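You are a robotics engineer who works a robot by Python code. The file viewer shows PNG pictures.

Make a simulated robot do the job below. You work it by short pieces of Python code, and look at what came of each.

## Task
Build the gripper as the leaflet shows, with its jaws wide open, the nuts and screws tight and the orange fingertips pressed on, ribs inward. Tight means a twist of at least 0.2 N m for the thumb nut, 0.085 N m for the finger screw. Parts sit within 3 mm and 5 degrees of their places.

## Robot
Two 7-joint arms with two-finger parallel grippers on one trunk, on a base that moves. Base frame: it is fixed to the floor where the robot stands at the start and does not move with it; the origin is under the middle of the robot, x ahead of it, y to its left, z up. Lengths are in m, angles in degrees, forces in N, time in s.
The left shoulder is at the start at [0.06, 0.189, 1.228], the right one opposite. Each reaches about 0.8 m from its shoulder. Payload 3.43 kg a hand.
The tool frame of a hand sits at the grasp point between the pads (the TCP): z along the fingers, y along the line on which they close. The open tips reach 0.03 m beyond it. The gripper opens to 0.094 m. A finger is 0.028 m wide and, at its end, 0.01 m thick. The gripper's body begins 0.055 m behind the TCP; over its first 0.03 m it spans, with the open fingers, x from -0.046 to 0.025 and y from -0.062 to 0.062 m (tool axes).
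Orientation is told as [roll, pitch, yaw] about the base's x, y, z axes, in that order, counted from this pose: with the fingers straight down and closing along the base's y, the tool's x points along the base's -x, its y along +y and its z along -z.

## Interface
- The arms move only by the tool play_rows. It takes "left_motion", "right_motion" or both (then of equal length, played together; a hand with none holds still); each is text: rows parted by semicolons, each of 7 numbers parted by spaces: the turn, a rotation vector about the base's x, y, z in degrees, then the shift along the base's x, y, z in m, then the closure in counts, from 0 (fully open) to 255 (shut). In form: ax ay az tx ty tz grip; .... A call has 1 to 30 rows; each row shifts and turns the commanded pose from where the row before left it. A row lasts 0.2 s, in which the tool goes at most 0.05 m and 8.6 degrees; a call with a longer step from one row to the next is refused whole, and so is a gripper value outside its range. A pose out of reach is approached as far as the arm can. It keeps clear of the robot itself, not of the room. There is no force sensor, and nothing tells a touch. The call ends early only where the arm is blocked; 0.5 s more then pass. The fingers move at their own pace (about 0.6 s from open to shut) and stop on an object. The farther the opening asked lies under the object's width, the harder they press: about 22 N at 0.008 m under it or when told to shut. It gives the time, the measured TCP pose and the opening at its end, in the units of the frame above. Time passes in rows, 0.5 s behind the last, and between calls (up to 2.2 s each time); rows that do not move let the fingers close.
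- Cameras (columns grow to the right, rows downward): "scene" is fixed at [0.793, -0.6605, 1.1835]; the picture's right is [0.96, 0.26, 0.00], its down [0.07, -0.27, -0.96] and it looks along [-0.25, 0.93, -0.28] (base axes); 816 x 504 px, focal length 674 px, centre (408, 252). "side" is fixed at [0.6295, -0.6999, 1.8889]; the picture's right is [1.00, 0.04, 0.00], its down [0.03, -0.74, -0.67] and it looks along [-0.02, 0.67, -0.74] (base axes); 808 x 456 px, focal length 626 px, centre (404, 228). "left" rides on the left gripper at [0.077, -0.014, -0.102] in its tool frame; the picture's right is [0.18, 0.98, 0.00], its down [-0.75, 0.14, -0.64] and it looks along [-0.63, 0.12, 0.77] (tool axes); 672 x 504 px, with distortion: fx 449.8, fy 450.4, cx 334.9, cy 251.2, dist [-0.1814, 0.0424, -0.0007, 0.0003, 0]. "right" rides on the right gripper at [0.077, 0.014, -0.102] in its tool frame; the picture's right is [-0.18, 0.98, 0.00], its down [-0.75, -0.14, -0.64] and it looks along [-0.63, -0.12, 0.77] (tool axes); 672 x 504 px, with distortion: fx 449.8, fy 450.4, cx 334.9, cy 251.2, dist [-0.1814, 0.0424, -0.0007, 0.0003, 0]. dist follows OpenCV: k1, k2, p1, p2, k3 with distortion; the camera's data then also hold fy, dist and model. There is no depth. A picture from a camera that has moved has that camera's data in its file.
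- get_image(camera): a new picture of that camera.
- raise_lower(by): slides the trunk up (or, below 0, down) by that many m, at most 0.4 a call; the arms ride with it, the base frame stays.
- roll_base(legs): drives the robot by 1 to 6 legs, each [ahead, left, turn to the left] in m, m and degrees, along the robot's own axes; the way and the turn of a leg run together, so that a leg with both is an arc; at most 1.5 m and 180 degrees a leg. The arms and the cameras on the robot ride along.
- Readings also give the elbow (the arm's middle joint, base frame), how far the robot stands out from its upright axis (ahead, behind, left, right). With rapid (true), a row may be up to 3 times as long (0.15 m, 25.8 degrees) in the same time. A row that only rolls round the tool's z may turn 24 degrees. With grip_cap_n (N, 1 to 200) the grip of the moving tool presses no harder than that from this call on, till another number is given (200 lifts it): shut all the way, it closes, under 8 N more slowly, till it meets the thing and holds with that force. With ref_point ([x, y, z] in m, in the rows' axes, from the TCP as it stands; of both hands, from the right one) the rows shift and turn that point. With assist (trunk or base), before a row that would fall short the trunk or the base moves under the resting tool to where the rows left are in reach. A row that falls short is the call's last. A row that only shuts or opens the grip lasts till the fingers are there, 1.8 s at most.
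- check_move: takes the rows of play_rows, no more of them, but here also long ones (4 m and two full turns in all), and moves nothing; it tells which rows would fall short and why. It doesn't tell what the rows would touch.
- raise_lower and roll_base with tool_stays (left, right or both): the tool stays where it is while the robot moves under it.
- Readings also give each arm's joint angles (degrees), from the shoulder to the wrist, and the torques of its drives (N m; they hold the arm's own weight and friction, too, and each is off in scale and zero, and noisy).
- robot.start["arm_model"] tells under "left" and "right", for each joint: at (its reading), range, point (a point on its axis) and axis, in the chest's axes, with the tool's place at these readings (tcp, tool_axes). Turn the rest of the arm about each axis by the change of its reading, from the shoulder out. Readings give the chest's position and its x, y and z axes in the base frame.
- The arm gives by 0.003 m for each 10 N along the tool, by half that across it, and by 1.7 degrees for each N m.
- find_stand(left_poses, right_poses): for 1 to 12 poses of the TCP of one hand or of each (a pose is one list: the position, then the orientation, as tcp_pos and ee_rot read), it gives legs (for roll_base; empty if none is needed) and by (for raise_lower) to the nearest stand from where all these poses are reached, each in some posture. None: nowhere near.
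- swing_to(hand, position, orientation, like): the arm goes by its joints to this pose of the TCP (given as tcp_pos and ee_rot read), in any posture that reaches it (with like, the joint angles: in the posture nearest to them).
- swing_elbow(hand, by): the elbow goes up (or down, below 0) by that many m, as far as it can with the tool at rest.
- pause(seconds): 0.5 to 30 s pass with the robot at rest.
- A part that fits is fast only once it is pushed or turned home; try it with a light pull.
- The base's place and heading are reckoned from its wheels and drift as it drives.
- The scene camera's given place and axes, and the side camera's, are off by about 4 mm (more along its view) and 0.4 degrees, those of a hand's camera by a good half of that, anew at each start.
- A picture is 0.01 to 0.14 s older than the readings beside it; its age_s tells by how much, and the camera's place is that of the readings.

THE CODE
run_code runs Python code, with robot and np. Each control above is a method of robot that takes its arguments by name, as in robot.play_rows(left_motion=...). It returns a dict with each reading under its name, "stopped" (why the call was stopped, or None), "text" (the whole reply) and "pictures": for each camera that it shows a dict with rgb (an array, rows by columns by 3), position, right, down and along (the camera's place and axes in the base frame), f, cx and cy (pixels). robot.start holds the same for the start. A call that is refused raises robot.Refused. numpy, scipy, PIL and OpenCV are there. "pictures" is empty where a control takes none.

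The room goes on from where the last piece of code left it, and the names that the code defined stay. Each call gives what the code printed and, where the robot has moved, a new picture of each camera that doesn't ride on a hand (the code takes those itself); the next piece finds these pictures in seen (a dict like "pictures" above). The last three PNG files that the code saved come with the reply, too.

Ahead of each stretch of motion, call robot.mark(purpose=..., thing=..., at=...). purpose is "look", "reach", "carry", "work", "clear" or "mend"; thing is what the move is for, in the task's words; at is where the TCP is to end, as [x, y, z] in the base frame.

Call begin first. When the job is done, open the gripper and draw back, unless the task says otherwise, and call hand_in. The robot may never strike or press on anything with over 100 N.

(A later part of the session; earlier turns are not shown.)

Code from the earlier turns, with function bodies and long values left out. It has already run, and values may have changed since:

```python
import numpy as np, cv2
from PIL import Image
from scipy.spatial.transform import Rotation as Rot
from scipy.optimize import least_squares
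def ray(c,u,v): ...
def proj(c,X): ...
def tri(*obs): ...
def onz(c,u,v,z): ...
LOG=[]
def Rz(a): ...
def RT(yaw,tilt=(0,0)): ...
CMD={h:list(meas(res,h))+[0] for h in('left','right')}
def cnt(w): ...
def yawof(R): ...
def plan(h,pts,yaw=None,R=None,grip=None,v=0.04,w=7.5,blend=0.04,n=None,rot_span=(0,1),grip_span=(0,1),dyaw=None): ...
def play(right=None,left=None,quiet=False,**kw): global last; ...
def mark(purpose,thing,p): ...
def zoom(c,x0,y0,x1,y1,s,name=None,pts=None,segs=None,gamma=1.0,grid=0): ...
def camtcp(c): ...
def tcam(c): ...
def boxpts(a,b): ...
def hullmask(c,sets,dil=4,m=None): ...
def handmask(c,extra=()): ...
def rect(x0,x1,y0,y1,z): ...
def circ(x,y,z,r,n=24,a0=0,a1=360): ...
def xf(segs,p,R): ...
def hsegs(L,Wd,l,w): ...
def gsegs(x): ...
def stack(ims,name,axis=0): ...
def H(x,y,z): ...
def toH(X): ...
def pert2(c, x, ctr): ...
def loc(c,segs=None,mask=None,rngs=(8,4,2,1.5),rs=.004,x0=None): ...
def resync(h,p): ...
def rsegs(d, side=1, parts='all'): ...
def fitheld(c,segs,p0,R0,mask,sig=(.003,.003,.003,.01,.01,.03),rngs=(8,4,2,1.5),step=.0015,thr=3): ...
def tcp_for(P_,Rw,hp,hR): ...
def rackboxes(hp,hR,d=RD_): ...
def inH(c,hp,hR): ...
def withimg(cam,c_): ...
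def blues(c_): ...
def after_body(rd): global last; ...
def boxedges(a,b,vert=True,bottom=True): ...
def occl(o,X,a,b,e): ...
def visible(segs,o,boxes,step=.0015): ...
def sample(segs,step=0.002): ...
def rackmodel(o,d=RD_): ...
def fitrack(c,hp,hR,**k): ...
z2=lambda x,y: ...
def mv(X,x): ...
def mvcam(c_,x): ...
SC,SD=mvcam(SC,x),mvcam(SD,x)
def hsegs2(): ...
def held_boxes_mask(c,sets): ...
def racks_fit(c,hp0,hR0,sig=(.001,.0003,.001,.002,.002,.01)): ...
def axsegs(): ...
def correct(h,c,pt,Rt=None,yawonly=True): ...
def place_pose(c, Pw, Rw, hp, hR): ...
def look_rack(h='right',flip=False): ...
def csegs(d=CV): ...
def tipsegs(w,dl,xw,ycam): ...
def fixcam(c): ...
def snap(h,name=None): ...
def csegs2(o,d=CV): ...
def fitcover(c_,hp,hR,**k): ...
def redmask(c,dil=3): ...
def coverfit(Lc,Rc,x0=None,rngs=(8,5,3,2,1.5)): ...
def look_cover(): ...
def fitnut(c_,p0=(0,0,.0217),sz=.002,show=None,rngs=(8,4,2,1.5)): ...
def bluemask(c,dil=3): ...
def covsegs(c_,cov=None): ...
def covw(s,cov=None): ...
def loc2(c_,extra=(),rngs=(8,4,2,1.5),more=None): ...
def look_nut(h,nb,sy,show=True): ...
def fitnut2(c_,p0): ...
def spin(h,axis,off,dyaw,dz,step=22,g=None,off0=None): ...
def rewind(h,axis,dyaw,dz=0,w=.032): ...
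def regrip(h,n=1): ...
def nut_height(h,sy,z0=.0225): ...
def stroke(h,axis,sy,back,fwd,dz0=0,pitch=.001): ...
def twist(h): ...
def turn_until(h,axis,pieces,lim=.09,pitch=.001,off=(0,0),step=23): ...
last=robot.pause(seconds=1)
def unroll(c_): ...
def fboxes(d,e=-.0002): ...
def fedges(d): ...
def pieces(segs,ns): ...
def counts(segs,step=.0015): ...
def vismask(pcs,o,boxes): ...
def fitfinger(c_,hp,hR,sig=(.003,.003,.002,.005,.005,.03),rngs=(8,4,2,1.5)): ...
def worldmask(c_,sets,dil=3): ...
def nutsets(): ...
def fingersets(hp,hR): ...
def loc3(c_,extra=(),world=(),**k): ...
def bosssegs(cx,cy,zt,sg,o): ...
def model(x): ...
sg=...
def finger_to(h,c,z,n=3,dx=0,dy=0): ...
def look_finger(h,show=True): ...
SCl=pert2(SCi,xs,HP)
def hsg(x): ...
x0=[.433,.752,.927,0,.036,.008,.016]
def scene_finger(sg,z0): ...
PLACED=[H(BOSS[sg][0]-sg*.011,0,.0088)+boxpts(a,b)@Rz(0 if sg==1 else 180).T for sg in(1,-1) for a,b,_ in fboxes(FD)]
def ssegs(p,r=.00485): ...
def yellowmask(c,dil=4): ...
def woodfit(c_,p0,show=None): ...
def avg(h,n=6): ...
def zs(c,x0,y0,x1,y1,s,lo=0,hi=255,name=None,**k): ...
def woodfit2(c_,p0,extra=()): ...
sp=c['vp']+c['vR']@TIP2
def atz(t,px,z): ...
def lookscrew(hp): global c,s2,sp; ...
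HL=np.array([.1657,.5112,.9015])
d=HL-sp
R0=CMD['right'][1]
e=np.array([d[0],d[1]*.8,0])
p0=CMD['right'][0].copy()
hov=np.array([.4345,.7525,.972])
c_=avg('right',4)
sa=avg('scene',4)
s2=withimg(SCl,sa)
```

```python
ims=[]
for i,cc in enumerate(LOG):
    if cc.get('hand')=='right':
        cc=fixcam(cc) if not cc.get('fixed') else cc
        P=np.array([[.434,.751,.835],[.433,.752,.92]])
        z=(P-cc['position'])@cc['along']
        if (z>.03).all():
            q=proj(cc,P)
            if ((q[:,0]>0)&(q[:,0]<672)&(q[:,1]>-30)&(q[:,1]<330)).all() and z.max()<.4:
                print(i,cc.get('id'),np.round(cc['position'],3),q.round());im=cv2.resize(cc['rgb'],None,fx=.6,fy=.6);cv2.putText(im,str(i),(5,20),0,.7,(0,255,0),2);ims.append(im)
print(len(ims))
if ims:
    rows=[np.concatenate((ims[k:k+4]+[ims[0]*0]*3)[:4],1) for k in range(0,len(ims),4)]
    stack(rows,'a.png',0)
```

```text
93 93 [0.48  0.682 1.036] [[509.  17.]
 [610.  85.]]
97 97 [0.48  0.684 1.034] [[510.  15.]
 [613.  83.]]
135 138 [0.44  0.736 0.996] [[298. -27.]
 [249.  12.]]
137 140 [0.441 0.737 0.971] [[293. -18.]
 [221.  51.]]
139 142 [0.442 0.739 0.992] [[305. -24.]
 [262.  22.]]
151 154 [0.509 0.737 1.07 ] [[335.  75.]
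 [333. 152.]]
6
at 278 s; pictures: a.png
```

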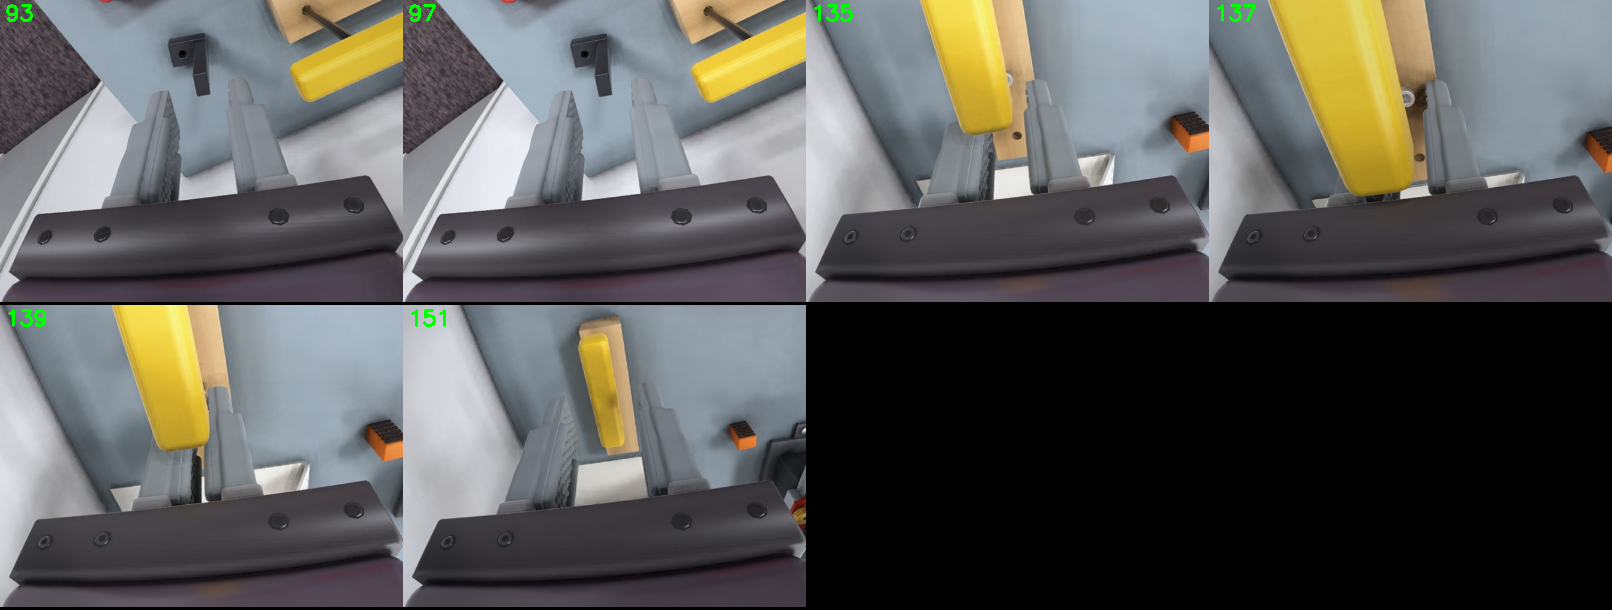

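```python
from scipy.ndimage import map_coordinates, gaussian_filter
def ycontour(c,step=4,mask=None,roi=None):
    im=c.get('rgbf',c['rgb']).astype(float);f=gaussian_filter(1-im[...,2]/(im[...,1]+5),.6)
    m=((f>.5)&(im[...,1]>.66*im[...,0])&(im[...,0]>70)).astype(np.uint8)
    if roi is not None:
        r=np.zeros_like(m);r[roi[1]:roi[3],roi[0]:roi[2]]=1;m=m*r
    m=cv2.morphologyEx(m,cv2.MORPH_OPEN,np.ones((3,3),np.uint8))
    cs,_=cv2.findContours(m,cv2.RETR_EXTERNAL,cv2.CHAIN_APPROX_NONE);k=max(cs,key=len)[:,0].astype(float)
    t=np.roll(k,-3,0)-np.roll(k,3,0);n=np.c_[-t[:,1],t[:,0]];n/=np.linalg.norm(n,axis=1)[:,None]+1e-9
    out=[];ss=np.arange(-3,5.01,.25);g=gaussian_filter(im[...,2]-.5*im[...,0]-.3*im[...,1],.6)
    for p,nn in list(zip(k,n))[::step]:
        if p[0]<5 or p[1]<5 or p[0]>im.shape[1]-6 or p[1]>im.shape[0]-6: continue
        if mask is not None and mask[int(p[1]),int(p[0])]: continue
        if m[int(p[1]+3*nn[1]),int(p[0]+3*nn[0])]: nn=-nn
        v=map_coordinates(g,(p[::-1,None]+nn[::-1,None]*ss),order=1);d=np.gradient(v);out.append(p+nn*ss[np.argmax(d)])
    return np.array(out)
def rays(c,pts):
    r=[ray(c,*p) for p in pts];return r[0][0],np.array([x[1]/np.linalg.norm(x[1]) for x in r])
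def boxsil(o,D,P,R,half,r):
    ol=R.T@(o-P);Dl=D@R;t0=-(Dl@ol);lo=t0-.06;hi=t0+.06
    def sd(t):
        q=np.abs(ol+Dl*t[:,None])-(half-r);return np.linalg.norm(np.maximum(q,0),axis=1)+np.minimum(q.max(1),0)-r
    for i in range(45):
        a=lo+(hi-lo)*.382;b=lo+(hi-lo)*.618;s=sd(a)<sd(b);hi=np.where(s,b,hi);lo=np.where(s,lo,a)
    return sd(lo)/lo
sa2=withimg(SC,sa);sa2['rgbf']=sa['rgbf']
cams=[c_,LOG[135],LOG[93],sa2]
cons=[ycontour(cams[0]),ycontour(cams[1],8),ycontour(cams[2],6),ycontour(sa2,2,roi=(595,250,660,290))]
ims=[]
for cc,k,box,s in zip(cams,cons,[(270,0,420,270),(170,0,400,270),(440,0,672,200),(590,245,665,345)],[3,3,3,8]):
    a=zoom(cc,*box,s,grid=20)
    for p in k: cv2.circle(a,tuple(((p-box[:2]+.5)*s).astype(int)),2,(255,0,0),-1)
    ims.append(a)
stack(ims[:2],'a.png',1);stack(ims[2:],'b.png',1)
```

```text
at 278 s; pictures: a.png, b.png
```

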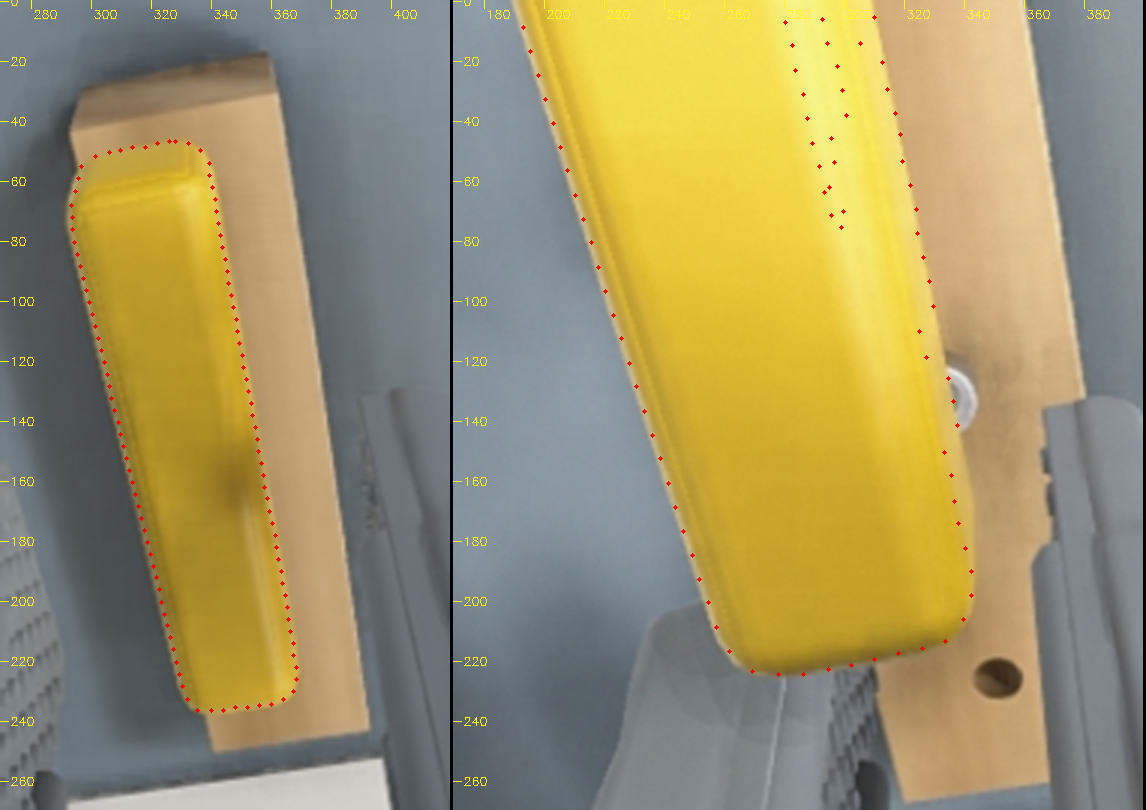

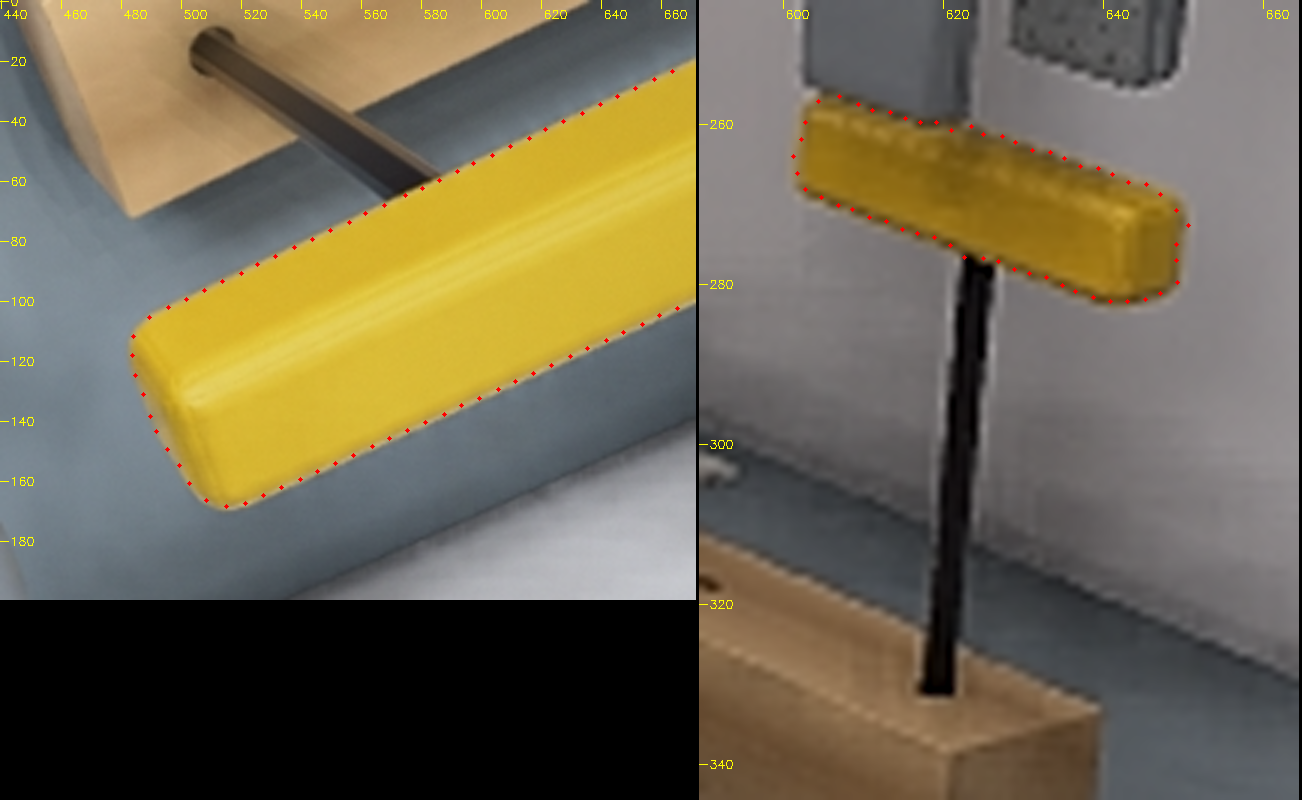

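```python
RR=[rays(cc,k) for cc,k in zip(cams,cons)]
def shiftcam(cc,d): e=dict(cc);e['position']=cc['position']+d;return e
def res(x,ret=False):
    Wp=x[:3];WR=Rz(x[3]);L,Wd=x[4:6];K=x[6:9];KR=Rot.from_rotvec(x[9:12],degrees=True).as_matrix();half=x[12:15];r=x[15];hx=x[16];off=np.r_[np.zeros(3),x[17:26]].reshape(4,3)
    cs=[shiftcam(cc,d) for cc,d in zip(cams,off)];w=lambda a,b,z=0:Wp+WR@[a,b,z]
    out=[]
    for (o,D),d,cc in zip(RR,off,cams): out.append(boxsil(o+d,D,K,KR,half,r)*cc['f']/.7)
    obs=[(0,w(L,Wd),(293,43)),(0,w(L,-Wd),(362.5,30.5)),(0,w(0,-Wd),(392.7,242.7)),(0,w(0,Wd),(341,250)),(1,w(0,Wd),(321,267.3)),(1,w(.02,0),(351.3,225.5)),(2,w(L,Wd),(483.5,72)),(2,w(hx,0),(511,16.5)),(3,w(L,-Wd),(620.3,338.5)),(3,w(L,Wd),(639.7,333.2))]
    out.append(np.concatenate([(proj(cs[i],np.array([P]))[0]-q)/.4 for i,P,q in obs]))
    ax=KR[:,2];sh=[]
    for i,q in[(2,(577,61.5)),(2,(520,22.5)),(3,(619.3,330.7)),(3,(624.3,277))]:
        o,d=ray(cs[i],*q);d=d/np.linalg.norm(d);n=np.cross(d,ax);n/=np.linalg.norm(n);sh.append((K-o)@n/np.linalg.norm(K-o)*cs[i]['f']/.3)
    B=K+ax*(Wp[2]-K[2])/ax[2];out.append(np.r_[sh,(B-w(hx,0))[:2]/.0005])
    out.append((x-x0)/sg)
    return out if ret else np.concatenate(out)
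x0=np.r_[.3146,.7497,.834,0,.14,.017,.433,.752,.921,0,0,0,.035,.007,.007,.003,.12,np.zeros(9)]
sg=np.r_[.003,.003,.002,1,.0003,.0002,.004,.004,.004,3,3,3,.001,.001,.001,.001,.0005,[.0015]*6,[.003]*3]
s_=least_squares(lambda y:res(x0+y*sg),np.zeros(len(x0)),loss='soft_l1');xk=x0+s_.x*sg;sd=np.sqrt(np.diag(np.linalg.inv(s_.jac.T@s_.jac)))*sg
np.set_printoptions(precision=4,suppress=True)
print('wood',xk[:6],'\nkey',xk[6:12],sd[6:12],'\nhalf',xk[12:17],'\noff',xk[17:]*1e3)
print([np.round(np.median(np.abs(r)),2) for r in res(xk,True)],res(xk,True)[4].round(1),res(xk,True)[5].round(1))
print('tcp',camtcp(c_)[0],Rot.from_matrix(camtcp(c_)[1]@RT(90).T).as_rotvec(degrees=True))
```

```text
wood [0.3143 0.7507 0.8328 0.2339 0.1397 0.0177] 
key [ 0.4342  0.7513  0.9202 -0.0221  0.0549  0.1664] [0.0004 0.0001 0.0007 0.2622 0.1867 0.079 ] 
half [0.0355 0.0075 0.008  0.0022 0.1197] 
off [ 2.3625 -0.2388  1.7165  0.7827 -0.1013 -2.0319  3.0122 -1.7657  0.0116]
[np.float64(0.26), np.float64(1.6), np.float64(0.19), np.float64(0.37), np.float64(0.81), np.float64(0.32), np.float64(0.48)] [ 1.1  1.5 -2.  -0.2  1.1  0.4  2.4  1.  -0.5 -0.9 -1.3  1.5 -0.8  0.2 -0.7 -0.6  1.2  0.4  0.3  0.6] [-0.6  0.3 -0.8 -0.3  0.2  0.2]
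tcp [0.4328 0.7508 0.9688] [-0.0885 -0.0207  0.0688]
at 278 s; pictures: none, as the robot has not moved
```

```python
KC=xk[6:9].copy();KH=np.array([.0355,.0075,.008]);KRr=xk[15]
resync('right',camtcp(c_)[0])
mark('reach','hex key',KC)
play(right=plan('right',[KC],v=.025,grip=.026))
def keyfit(c_,p0=(0,0,0),free=(.003,.003,.0015,.5,.5,1)):
    t=tcam(c_);m=handmask(c_)
    k=ycontour(c_,4,mask=m);o,D=rays(t,k);sg=np.array(free);x0=np.r_[p0,0,0,0]
    f=lambda y:np.r_[boxsil(o,D,(x0+y*sg)[:3],Rot.from_rotvec((x0+y*sg)[3:],degrees=True).as_matrix(),KH,KRr)*450/.7,y]
    s=least_squares(f,np.zeros(6),loss='soft_l1');x=x0+s.x*sg;sd=np.sqrt(np.diag(np.linalg.inv(s.jac.T@s.jac)))*sg
    print('key in tool mm',(x[:3]*1e3).round(2),'deg',x[3:].round(2),'sd',(sd[:3]*1e3).round(2),sd[3:].round(2),'med',np.median(np.abs(s.fun[:-6])).round(2),len(k))
    a=zoom(c_,220,0,460,340,2.5)
    for p in k: cv2.circle(a,tuple(((p-[220,0]+.5)*2.5).astype(int)),2,(255,0,0),-1)
    return x,a
c_=avg('right',4);xx,a=keyfit(c_);Image.fromarray(a).save('a.png')
```

```text
right cmd [0.4342 0.7513 0.9202] yaw 90.0 meas-cmd mm [-2.2  2.8 -0.1] deg [-0.4 -0.1 -0. ] open 0.0266 q [1.3, 74.7, 1.4, 54.8, -0.2, 49.4, -92.1] tq [0.26, -21.33, -12.42, -4.96, -0.07, -0.06, 0.12] chestz 1.2301
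key in tool mm [ 1.51  0.83 -0.89] deg [-1.75 -1.39 -0.5 ] sd [0.36 0.14 0.95] [1.04 1.06 0.15] med 0.68 91
at 279 s; pictures: scene, side, a.png
```

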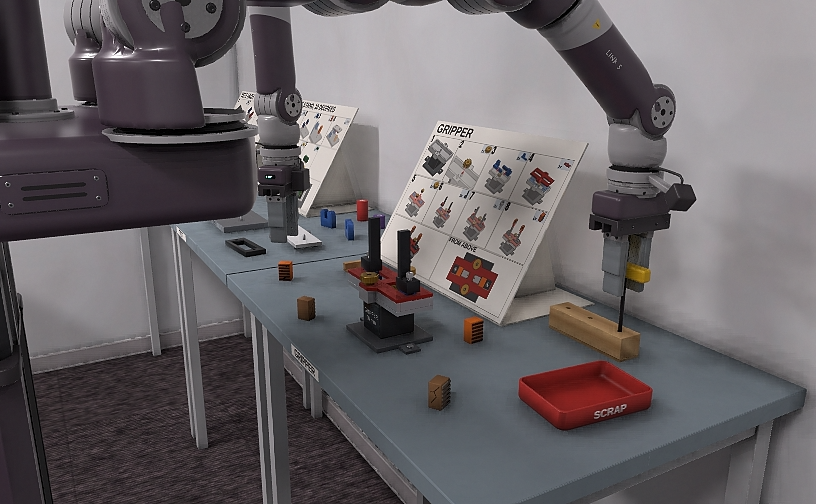

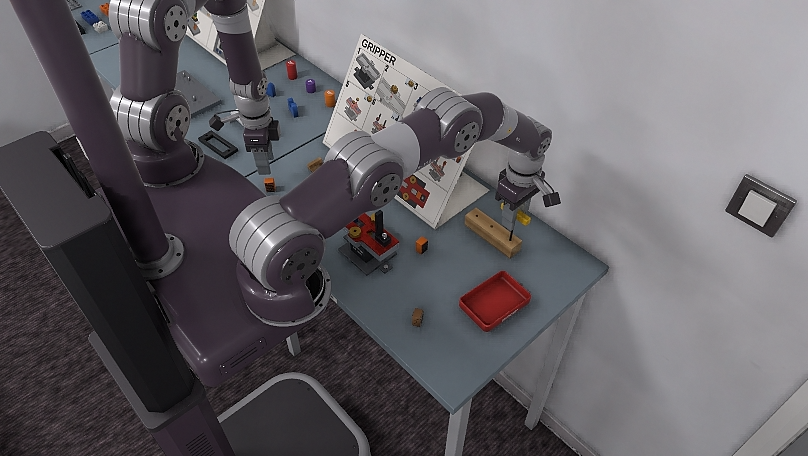

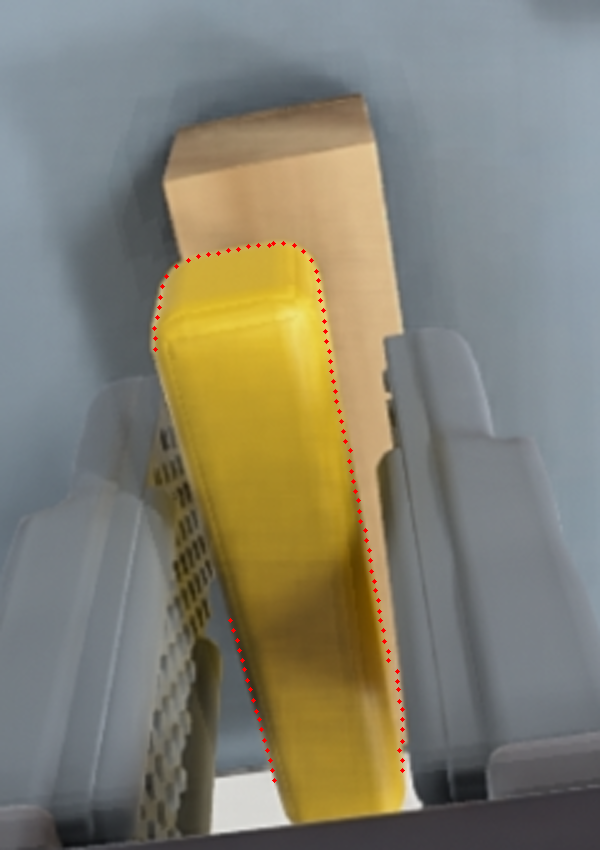

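```python
p0=CMD['right'][0].copy()+[.0013,-.0008,0];R0=CMD['right'][1]
mark('reach','hex key',p0)
play(right=[(p0,R0,CMD['right'][2]),(p0,R0,255)],grip_cap_n=200)
KEYGRIP=[p0.copy(),R0.copy()];ck0=avg('right',4);xx0,a=keyfit(ck0)
if .011<last['right_opening']<.017:
    mark('carry','hex key',p0+[0,0,.04])
    play(right=plan('right',[p0+[0,0,.04]],n=6))
c_=avg('right',4);xx,b=keyfit(c_)
sa=avg('scene',4);s2=withimg(SCl,sa);s2['rgbf']=sa['rgbf']
stack([a,zs(c_,290,50,370,150,8,grid=10),zs(s2,580,220,670,345,6,0,230,grid=10)],'a.png',1)
```

```text
right cmd [0.4355 0.7505 0.9202] yaw 90.0 meas-cmd mm [-3.2  1.3 -1. ] deg [ 0.1 -0.4  0. ] open 0.02 q [1.3, 73.9, 1.8, 55.8, -0.5, 48.3, -91.8] tq [0.39, -22.03, -13.15, -5.12, -0.1, 0.03, 0.09] chestz 1.2301
key in tool mm [-0.48 -1.56  5.74] deg [0.44 7.07 2.85] sd [0.67 0.13 1.22] [0.67 1.21 0.13] med 1.34 72
key in tool mm [-0.43 -1.58  5.66] deg [0.33 7.24 2.87] sd [0.68 0.12 1.22] [0.6  1.23 0.15] med 1.3 72
at 280 s; pictures: scene, side, a.png
```

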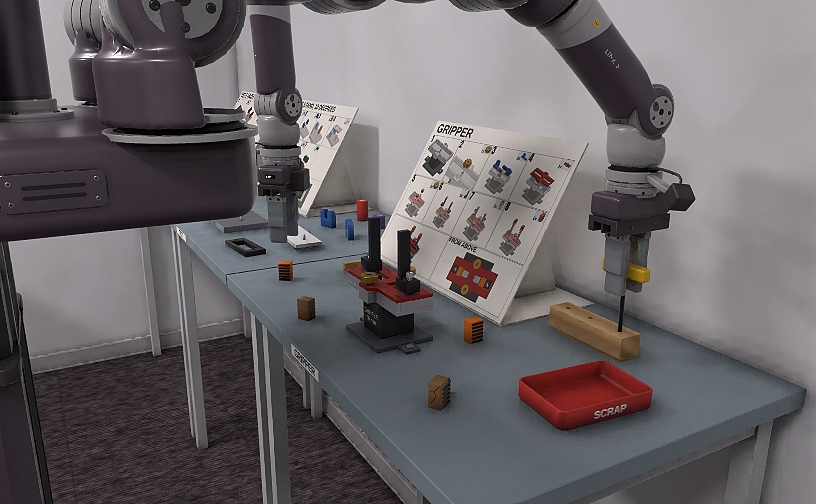

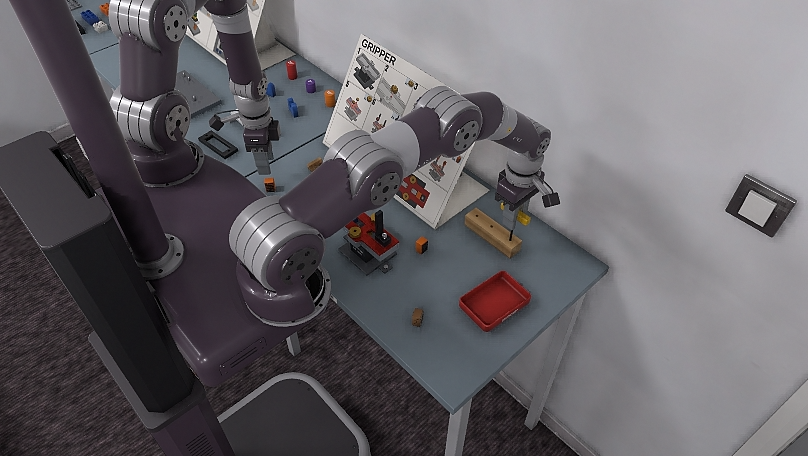

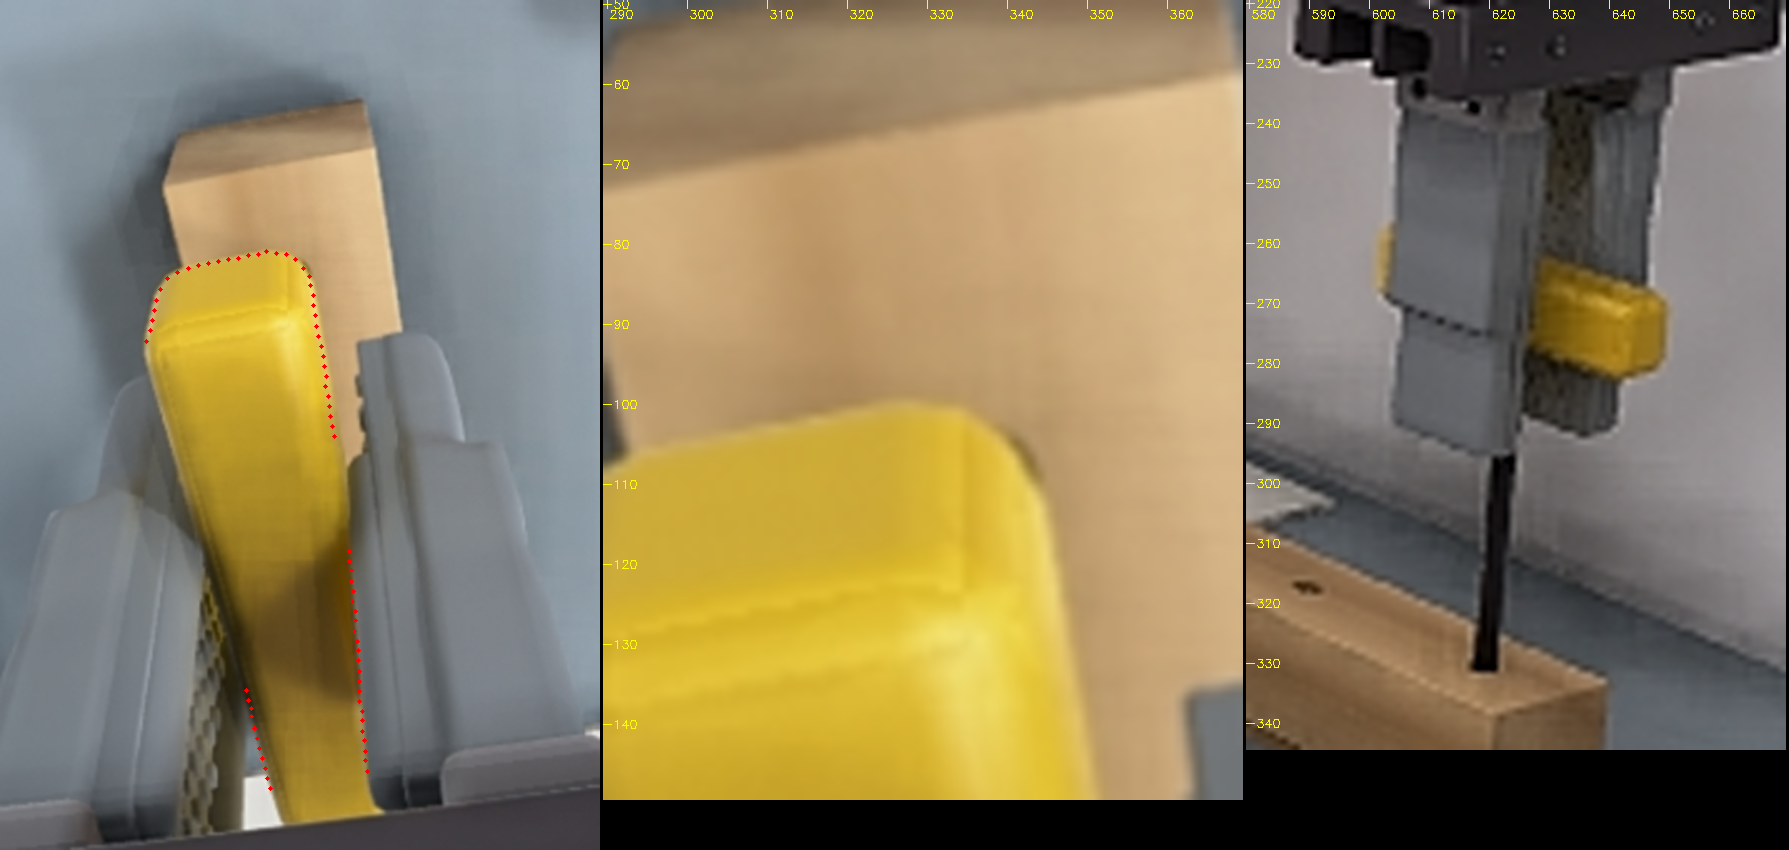

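```python
mark('carry','hex key',p0+[0,0,.04])
play(right=plan('right',[p0+[0,0,.04]],n=6))
c_=avg('right',4)
sa=avg('scene',4);s2=withimg(SCl,sa);s2['rgbf']=sa['rgbf']
stack([zs(c_,220,0,460,340,2.5),zs(c_,290,50,370,150,8,grid=10),zs(s2,580,210,670,345,6,0,230,grid=10)],'a.png',1)
```

```text
right cmd [0.4355 0.7505 0.9602] yaw 90.0 meas-cmd mm [-2.6  0.1  1. ] deg [ 0.1 -0.4  0. ] open 0.02 q [1.3, 68.1, 1.8, 59.4, -0.5, 50.6, -91.9] tq [0.52, -21.43, -13.26, -5.3, -0.06, 0.02, 0.05] chestz 1.2301
at 282 s; pictures: scene, side, a.png
```

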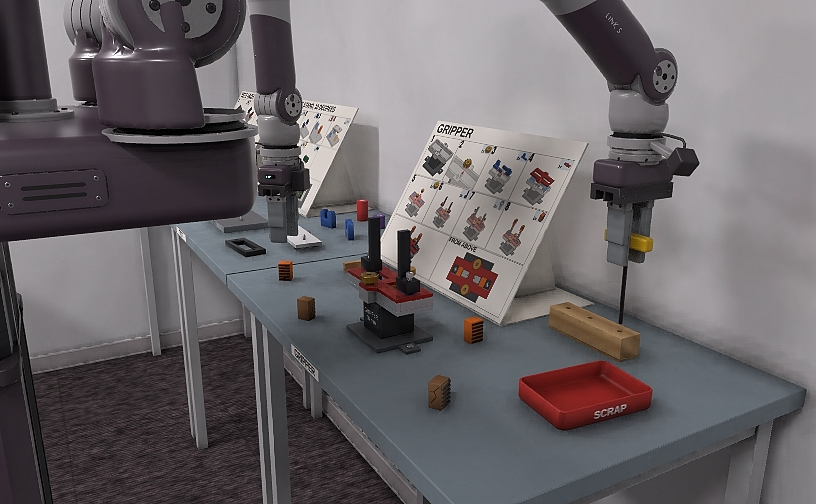

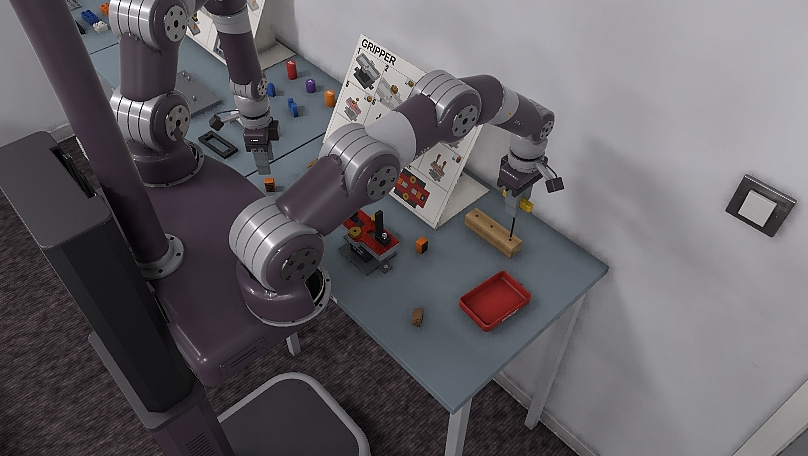

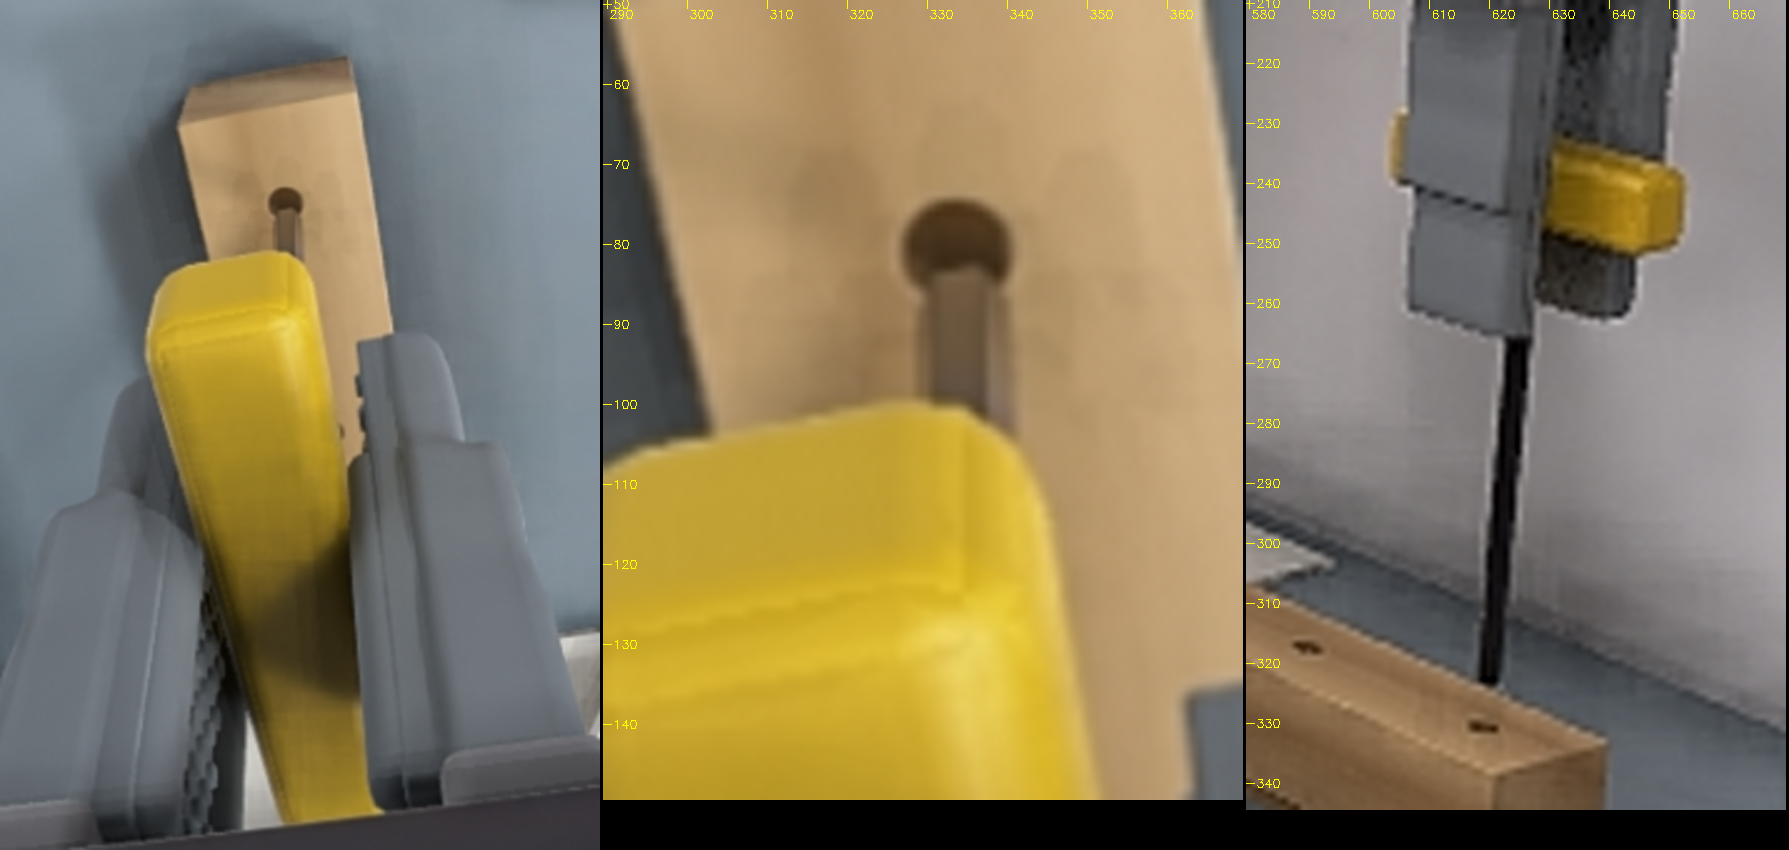

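```python
t=tcam(c_)
for z in(.116,.117,.118): print('near edge',atz(t,(334,83),z)*1e3,'sides',atz(t,(329,92),z-.008)*1e3,atz(t,(340.5,92),z-.008)*1e3)
print(tri((c_,(333.7,80.5)),(withimg(SC,sa),(619,330.7))),onz(c_,333.7,80.5,.833),camtcp(c_)[0])
KEYPIC=c_
p0=CMD['right'][0].copy();hov=np.array([.2849,.5118,.912+.117+.016])-RT(150)@[.004,0,0]
mark('carry','hex key',hov)
play(right=plan('right',[p0+[-.01,-.015,.04],hov+[.035,.05,.012],hov],yaw=150,blend=.05))
keyset=[boxpts((-.037,-.009,-.01),(.038,.009,.01)),boxpts((-.0035,-.0035,0),(.0035,.0035,.118))]
c_=avg('right',6);c=loc3(c_,extra=keyset,world=PLACED);c['rgbf']=c_['rgbf']
sa=avg('scene',6);s2=withimg(SCl,sa);s2['rgbf']=sa['rgbf']
stack([zs(c,305,45,365,105,12,0,255,grid=10),zs(s2,390,245,430,295,15,0,230,grid=5)],'a.png',1)
Image.fromarray(c_['rgb']).save('b.png')
```

```text
near edge [  3.2317  -0.5675 116.    ] sides [  1.9968  -3.2061 108.    ] [  0.9897   2.1788 108.    ]
near edge [  2.8954  -0.6327 117.    ] sides [  1.6418  -3.2864 109.    ] [  0.6298   2.1242 109.    ]
near edge [  2.5591  -0.6979 118.    ] sides [  1.2868  -3.3667 110.    ] [  0.27     2.0696 110.    ]
(array([0.4336, 0.7518, 0.8338]), [array([1.6, 1.6]), array([0.8, 0.3])]) [0.4343 0.7525 0.833 ] [0.433  0.7513 0.9609]
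right cmd [0.2829 0.5083 1.045 ] yaw 150.0 meas-cmd mm [-1.2  0.8  0.1] deg [0.05 0.09 0.1 ] open 0.02 q [-24.2, 19.7, 19.3, 116.1, 0.1, 24.8, -126.8] tq [-0.36, -13.09, -9.51, -2.66, 0.0, -0.09, 0.12] chestz 1.2301
n 130 of 300 rms px 0.27
loc shift mm [-0.18 -0.74  2.77] deg [-0.02 -0.05 -0.14] sd [0.53 0.64 0.59] | tcp [0.2823 0.5094 1.0463] vis-cmd [-0.62  1.04  1.3 ] rot [-0.06  0.06 -0.07]
at 284 s; pictures: scene, side, a.png, b.png
```

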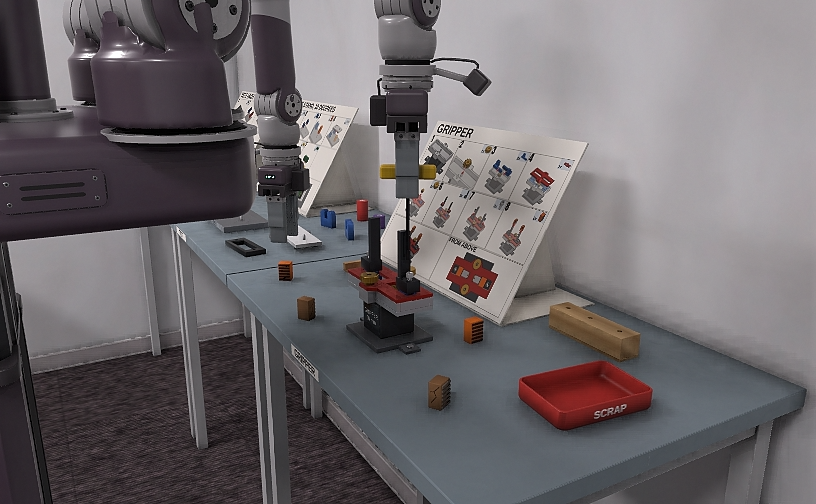

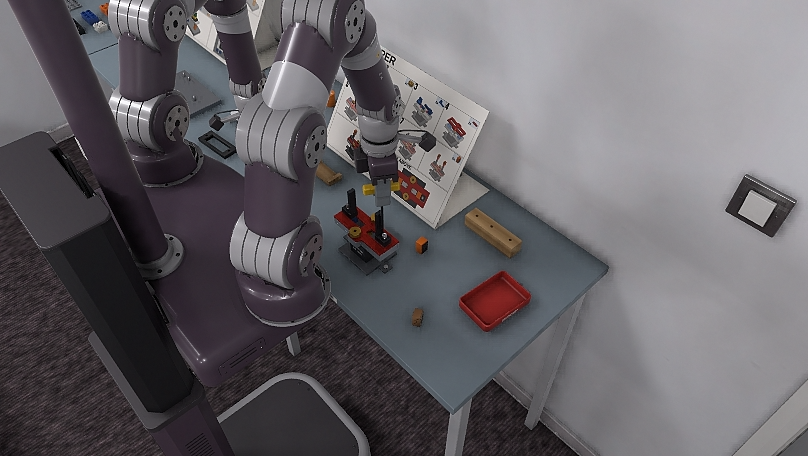

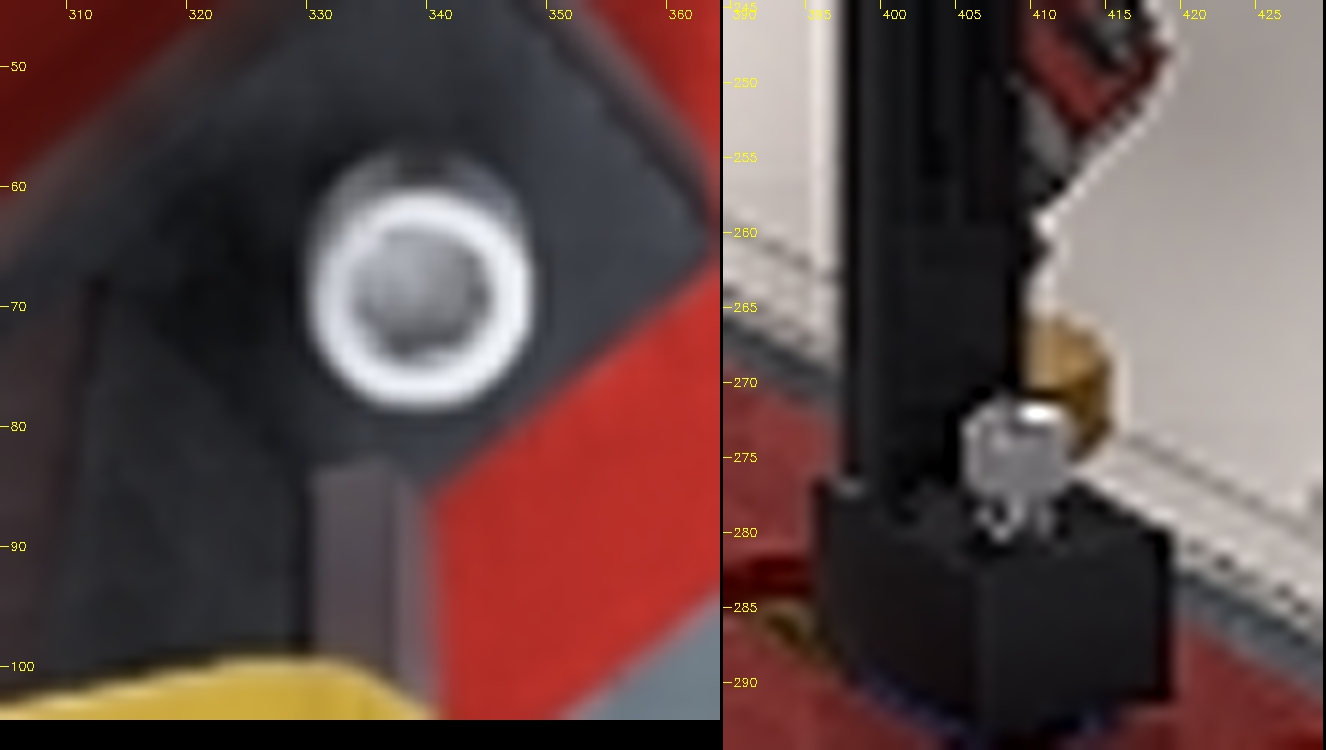

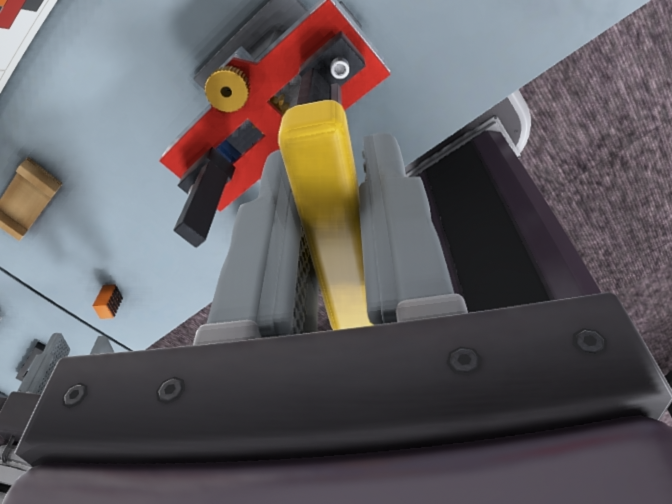

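```python
def socket(c,P,show=True,rin=(.0018,.0039)):
    im=c['rgbf'].mean(2);P=np.array(P,float);th=np.radians(np.arange(0,360,5))
    def prof(P,rs):
        X=P+np.stack([np.outer(np.cos(th),rs),np.outer(np.sin(th),rs),np.zeros((len(th),len(rs)))],-1)
        q=proj(c,X.reshape(-1,3));return map_coordinates(im,[q[:,1],q[:,0]],order=3).reshape(len(th),-1)
    rs=np.arange(rin[0],rin[1],.00005);g=np.gradient(prof(P,rs),axis=1);r=rs[g.argmax(1)];w=g.max(1).clip(0)
    A=np.c_[np.ones_like(th),np.cos(th),np.sin(th),np.cos(2*th),np.sin(2*th),np.cos(6*th),np.sin(6*th)];w=np.minimum(w/np.median(w),1)
    for i in range(4):
        k=np.linalg.lstsq(A*w[:,None],r*w,rcond=None)[0];e=r-A@k;w=w/np.sqrt(1+(e/.00025)**2)
    ang=np.degrees(np.arctan2(k[6],k[5]))/6
    print('socket r %.2f centre off'%(k[0]*1e3),(k[1:3]*1e3).round(2),'hex amp %.2f corner at %.1f deg from +u (mod 60)'%(np.hypot(k[5],k[6])*1e3,ang%60))
    n=201;gg=np.linspace(-.007,.007,n);U,V=np.meshgrid(gg,-gg);q=proj(c,(P+np.stack([U,V,0*U],-1)).reshape(-1,3))
    o=np.stack([map_coordinates(c['rgbf'][...,j],[q[:,1],q[:,0]],order=3) for j in range(3)],-1).reshape(n,n,3).clip(0,255).astype(np.uint8);o=cv2.resize(o,None,fx=2.5,fy=2.5);o2=o.copy()
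    for a,b in zip(th,r): cv2.circle(o2,(int(251+b*np.cos(a)/.007*250),int(251-b*np.sin(a)/.007*250)),2,(255,0,0),-1)
    return P+np.r_[k[1:3],0],ang,np.concatenate([o,o2],1)
print(tri((c,(339.3,69.5)),(s2,(409.2,272.4))))
for z in(.9095,.9105,.9115): print(onz(c,339.3,69.5,z))
P,ang,im=socket(c,onz(c,339.3,69.5,.9105))
KT=np.array([.0004,-.0006,.117]);kp=c['vp']+c['vR']@KT;print('tip',kp)
stack([im,zs(s2,395,195,425,285,10,0,70,grid=5,segs=[circ(*kp,.0027),[kp,c['vp']]])],'a.png',1)
```

```text
(array([0.2858, 0.511 , 0.9111]), [array([0. , 0.3]), array([0.1, 0. ])])
[0.2855 0.5107 0.9095]
[0.2857 0.511  0.9105]
[0.2859 0.5112 0.9115]
socket r 3.11 centre off [0.17 0.03] hex amp 0.09 corner at 3.8 deg from +u (mod 60)
tip [0.2818 0.5099 0.9293]
at 284 s; pictures: a.png
```

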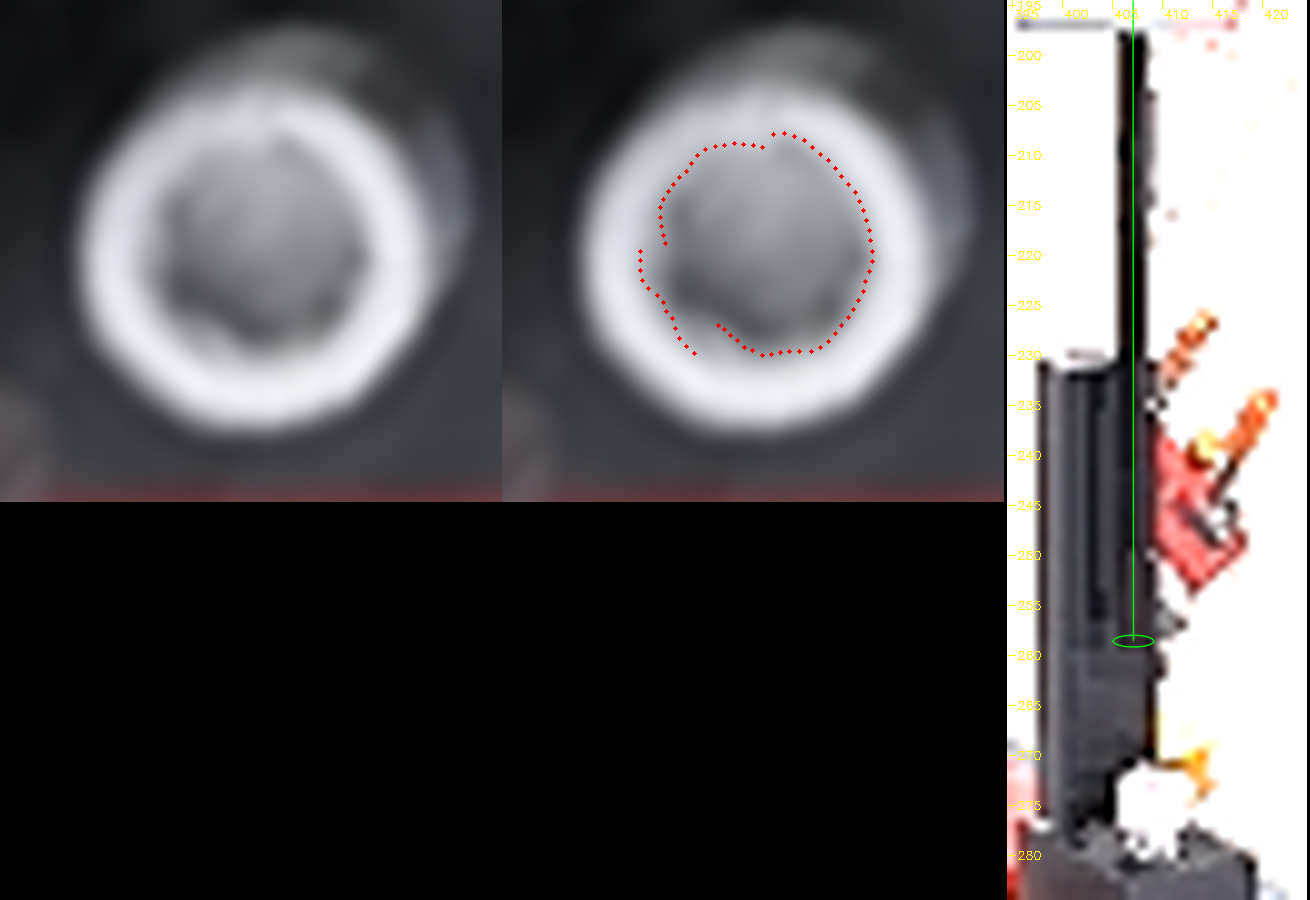

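```python
SR=np.array([.2858,.5110,.911])
d=SR+[0,0,.0025]-kp;p0=CMD['right'][0].copy()
mark('reach','right finger screw with the hex key',p0+d)
play(right=plan('right',[p0+d*[.8,.8,.4],p0+d],n=4))
def lookkey(S,n=4,side=1,save=True):
    global c,s2,kp
    c_=avg('right',n);c=loc3(c_,extra=keyset,world=PLACED);c['rgbf']=c_['rgbf']
    sa=avg('scene',n);s2=withimg(SCl,sa);s2['rgbf']=sa['rgbf']
    kp=c['vp']+c['vR']@KT;print('tip',kp,'S-tip',((S-kp)*1000).round(2),'yaw %.1f'%yawof(c['vR']))
    q=proj(s2,np.array([S]))[0].astype(int)
    ims=[zs(c,312,58,358,104,12,0,255,grid=10),zs(c,312,58,358,104,12,0,255,grid=10,segs=[circ(*S,.005),circ(*kp,.0028)]),zs(s2,q[0]-15,q[1]-18,q[0]+15,q[1]+16,16,0,200,grid=5,gamma=.7)]
    if save: stack(ims,'a.png',1)
    return ims
lookkey(SR);
```

```text
right cmd [0.2869 0.5094 1.0292] yaw 150.0 meas-cmd mm [-0.6  2.9  0.8] deg [ 0.05  0.09 -0.  ] open 0.02 q [-23.3, 22.4, 20.5, 115.7, 0.1, 21.1, -127.7] tq [0.42, -13.12, -9.39, -2.74, -0.14, -0.09, 0.15] chestz 1.2356
n 116 of 300 rms px 0.22
loc shift mm [0.36 0.51 0.09] deg [-0.01 -0.09 -0.09] sd [0.47 0.59 0.6 ] | tcp [0.2876 0.5108 1.0309] vis-cmd [0.75 1.39 1.67] rot [-0.07  0.05 -0.1 ]
tip [0.2872 0.5113 0.9139] S-tip [-1.39 -0.32 -2.87] yaw 149.9
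at 286 s; pictures: scene, side, a.png
```

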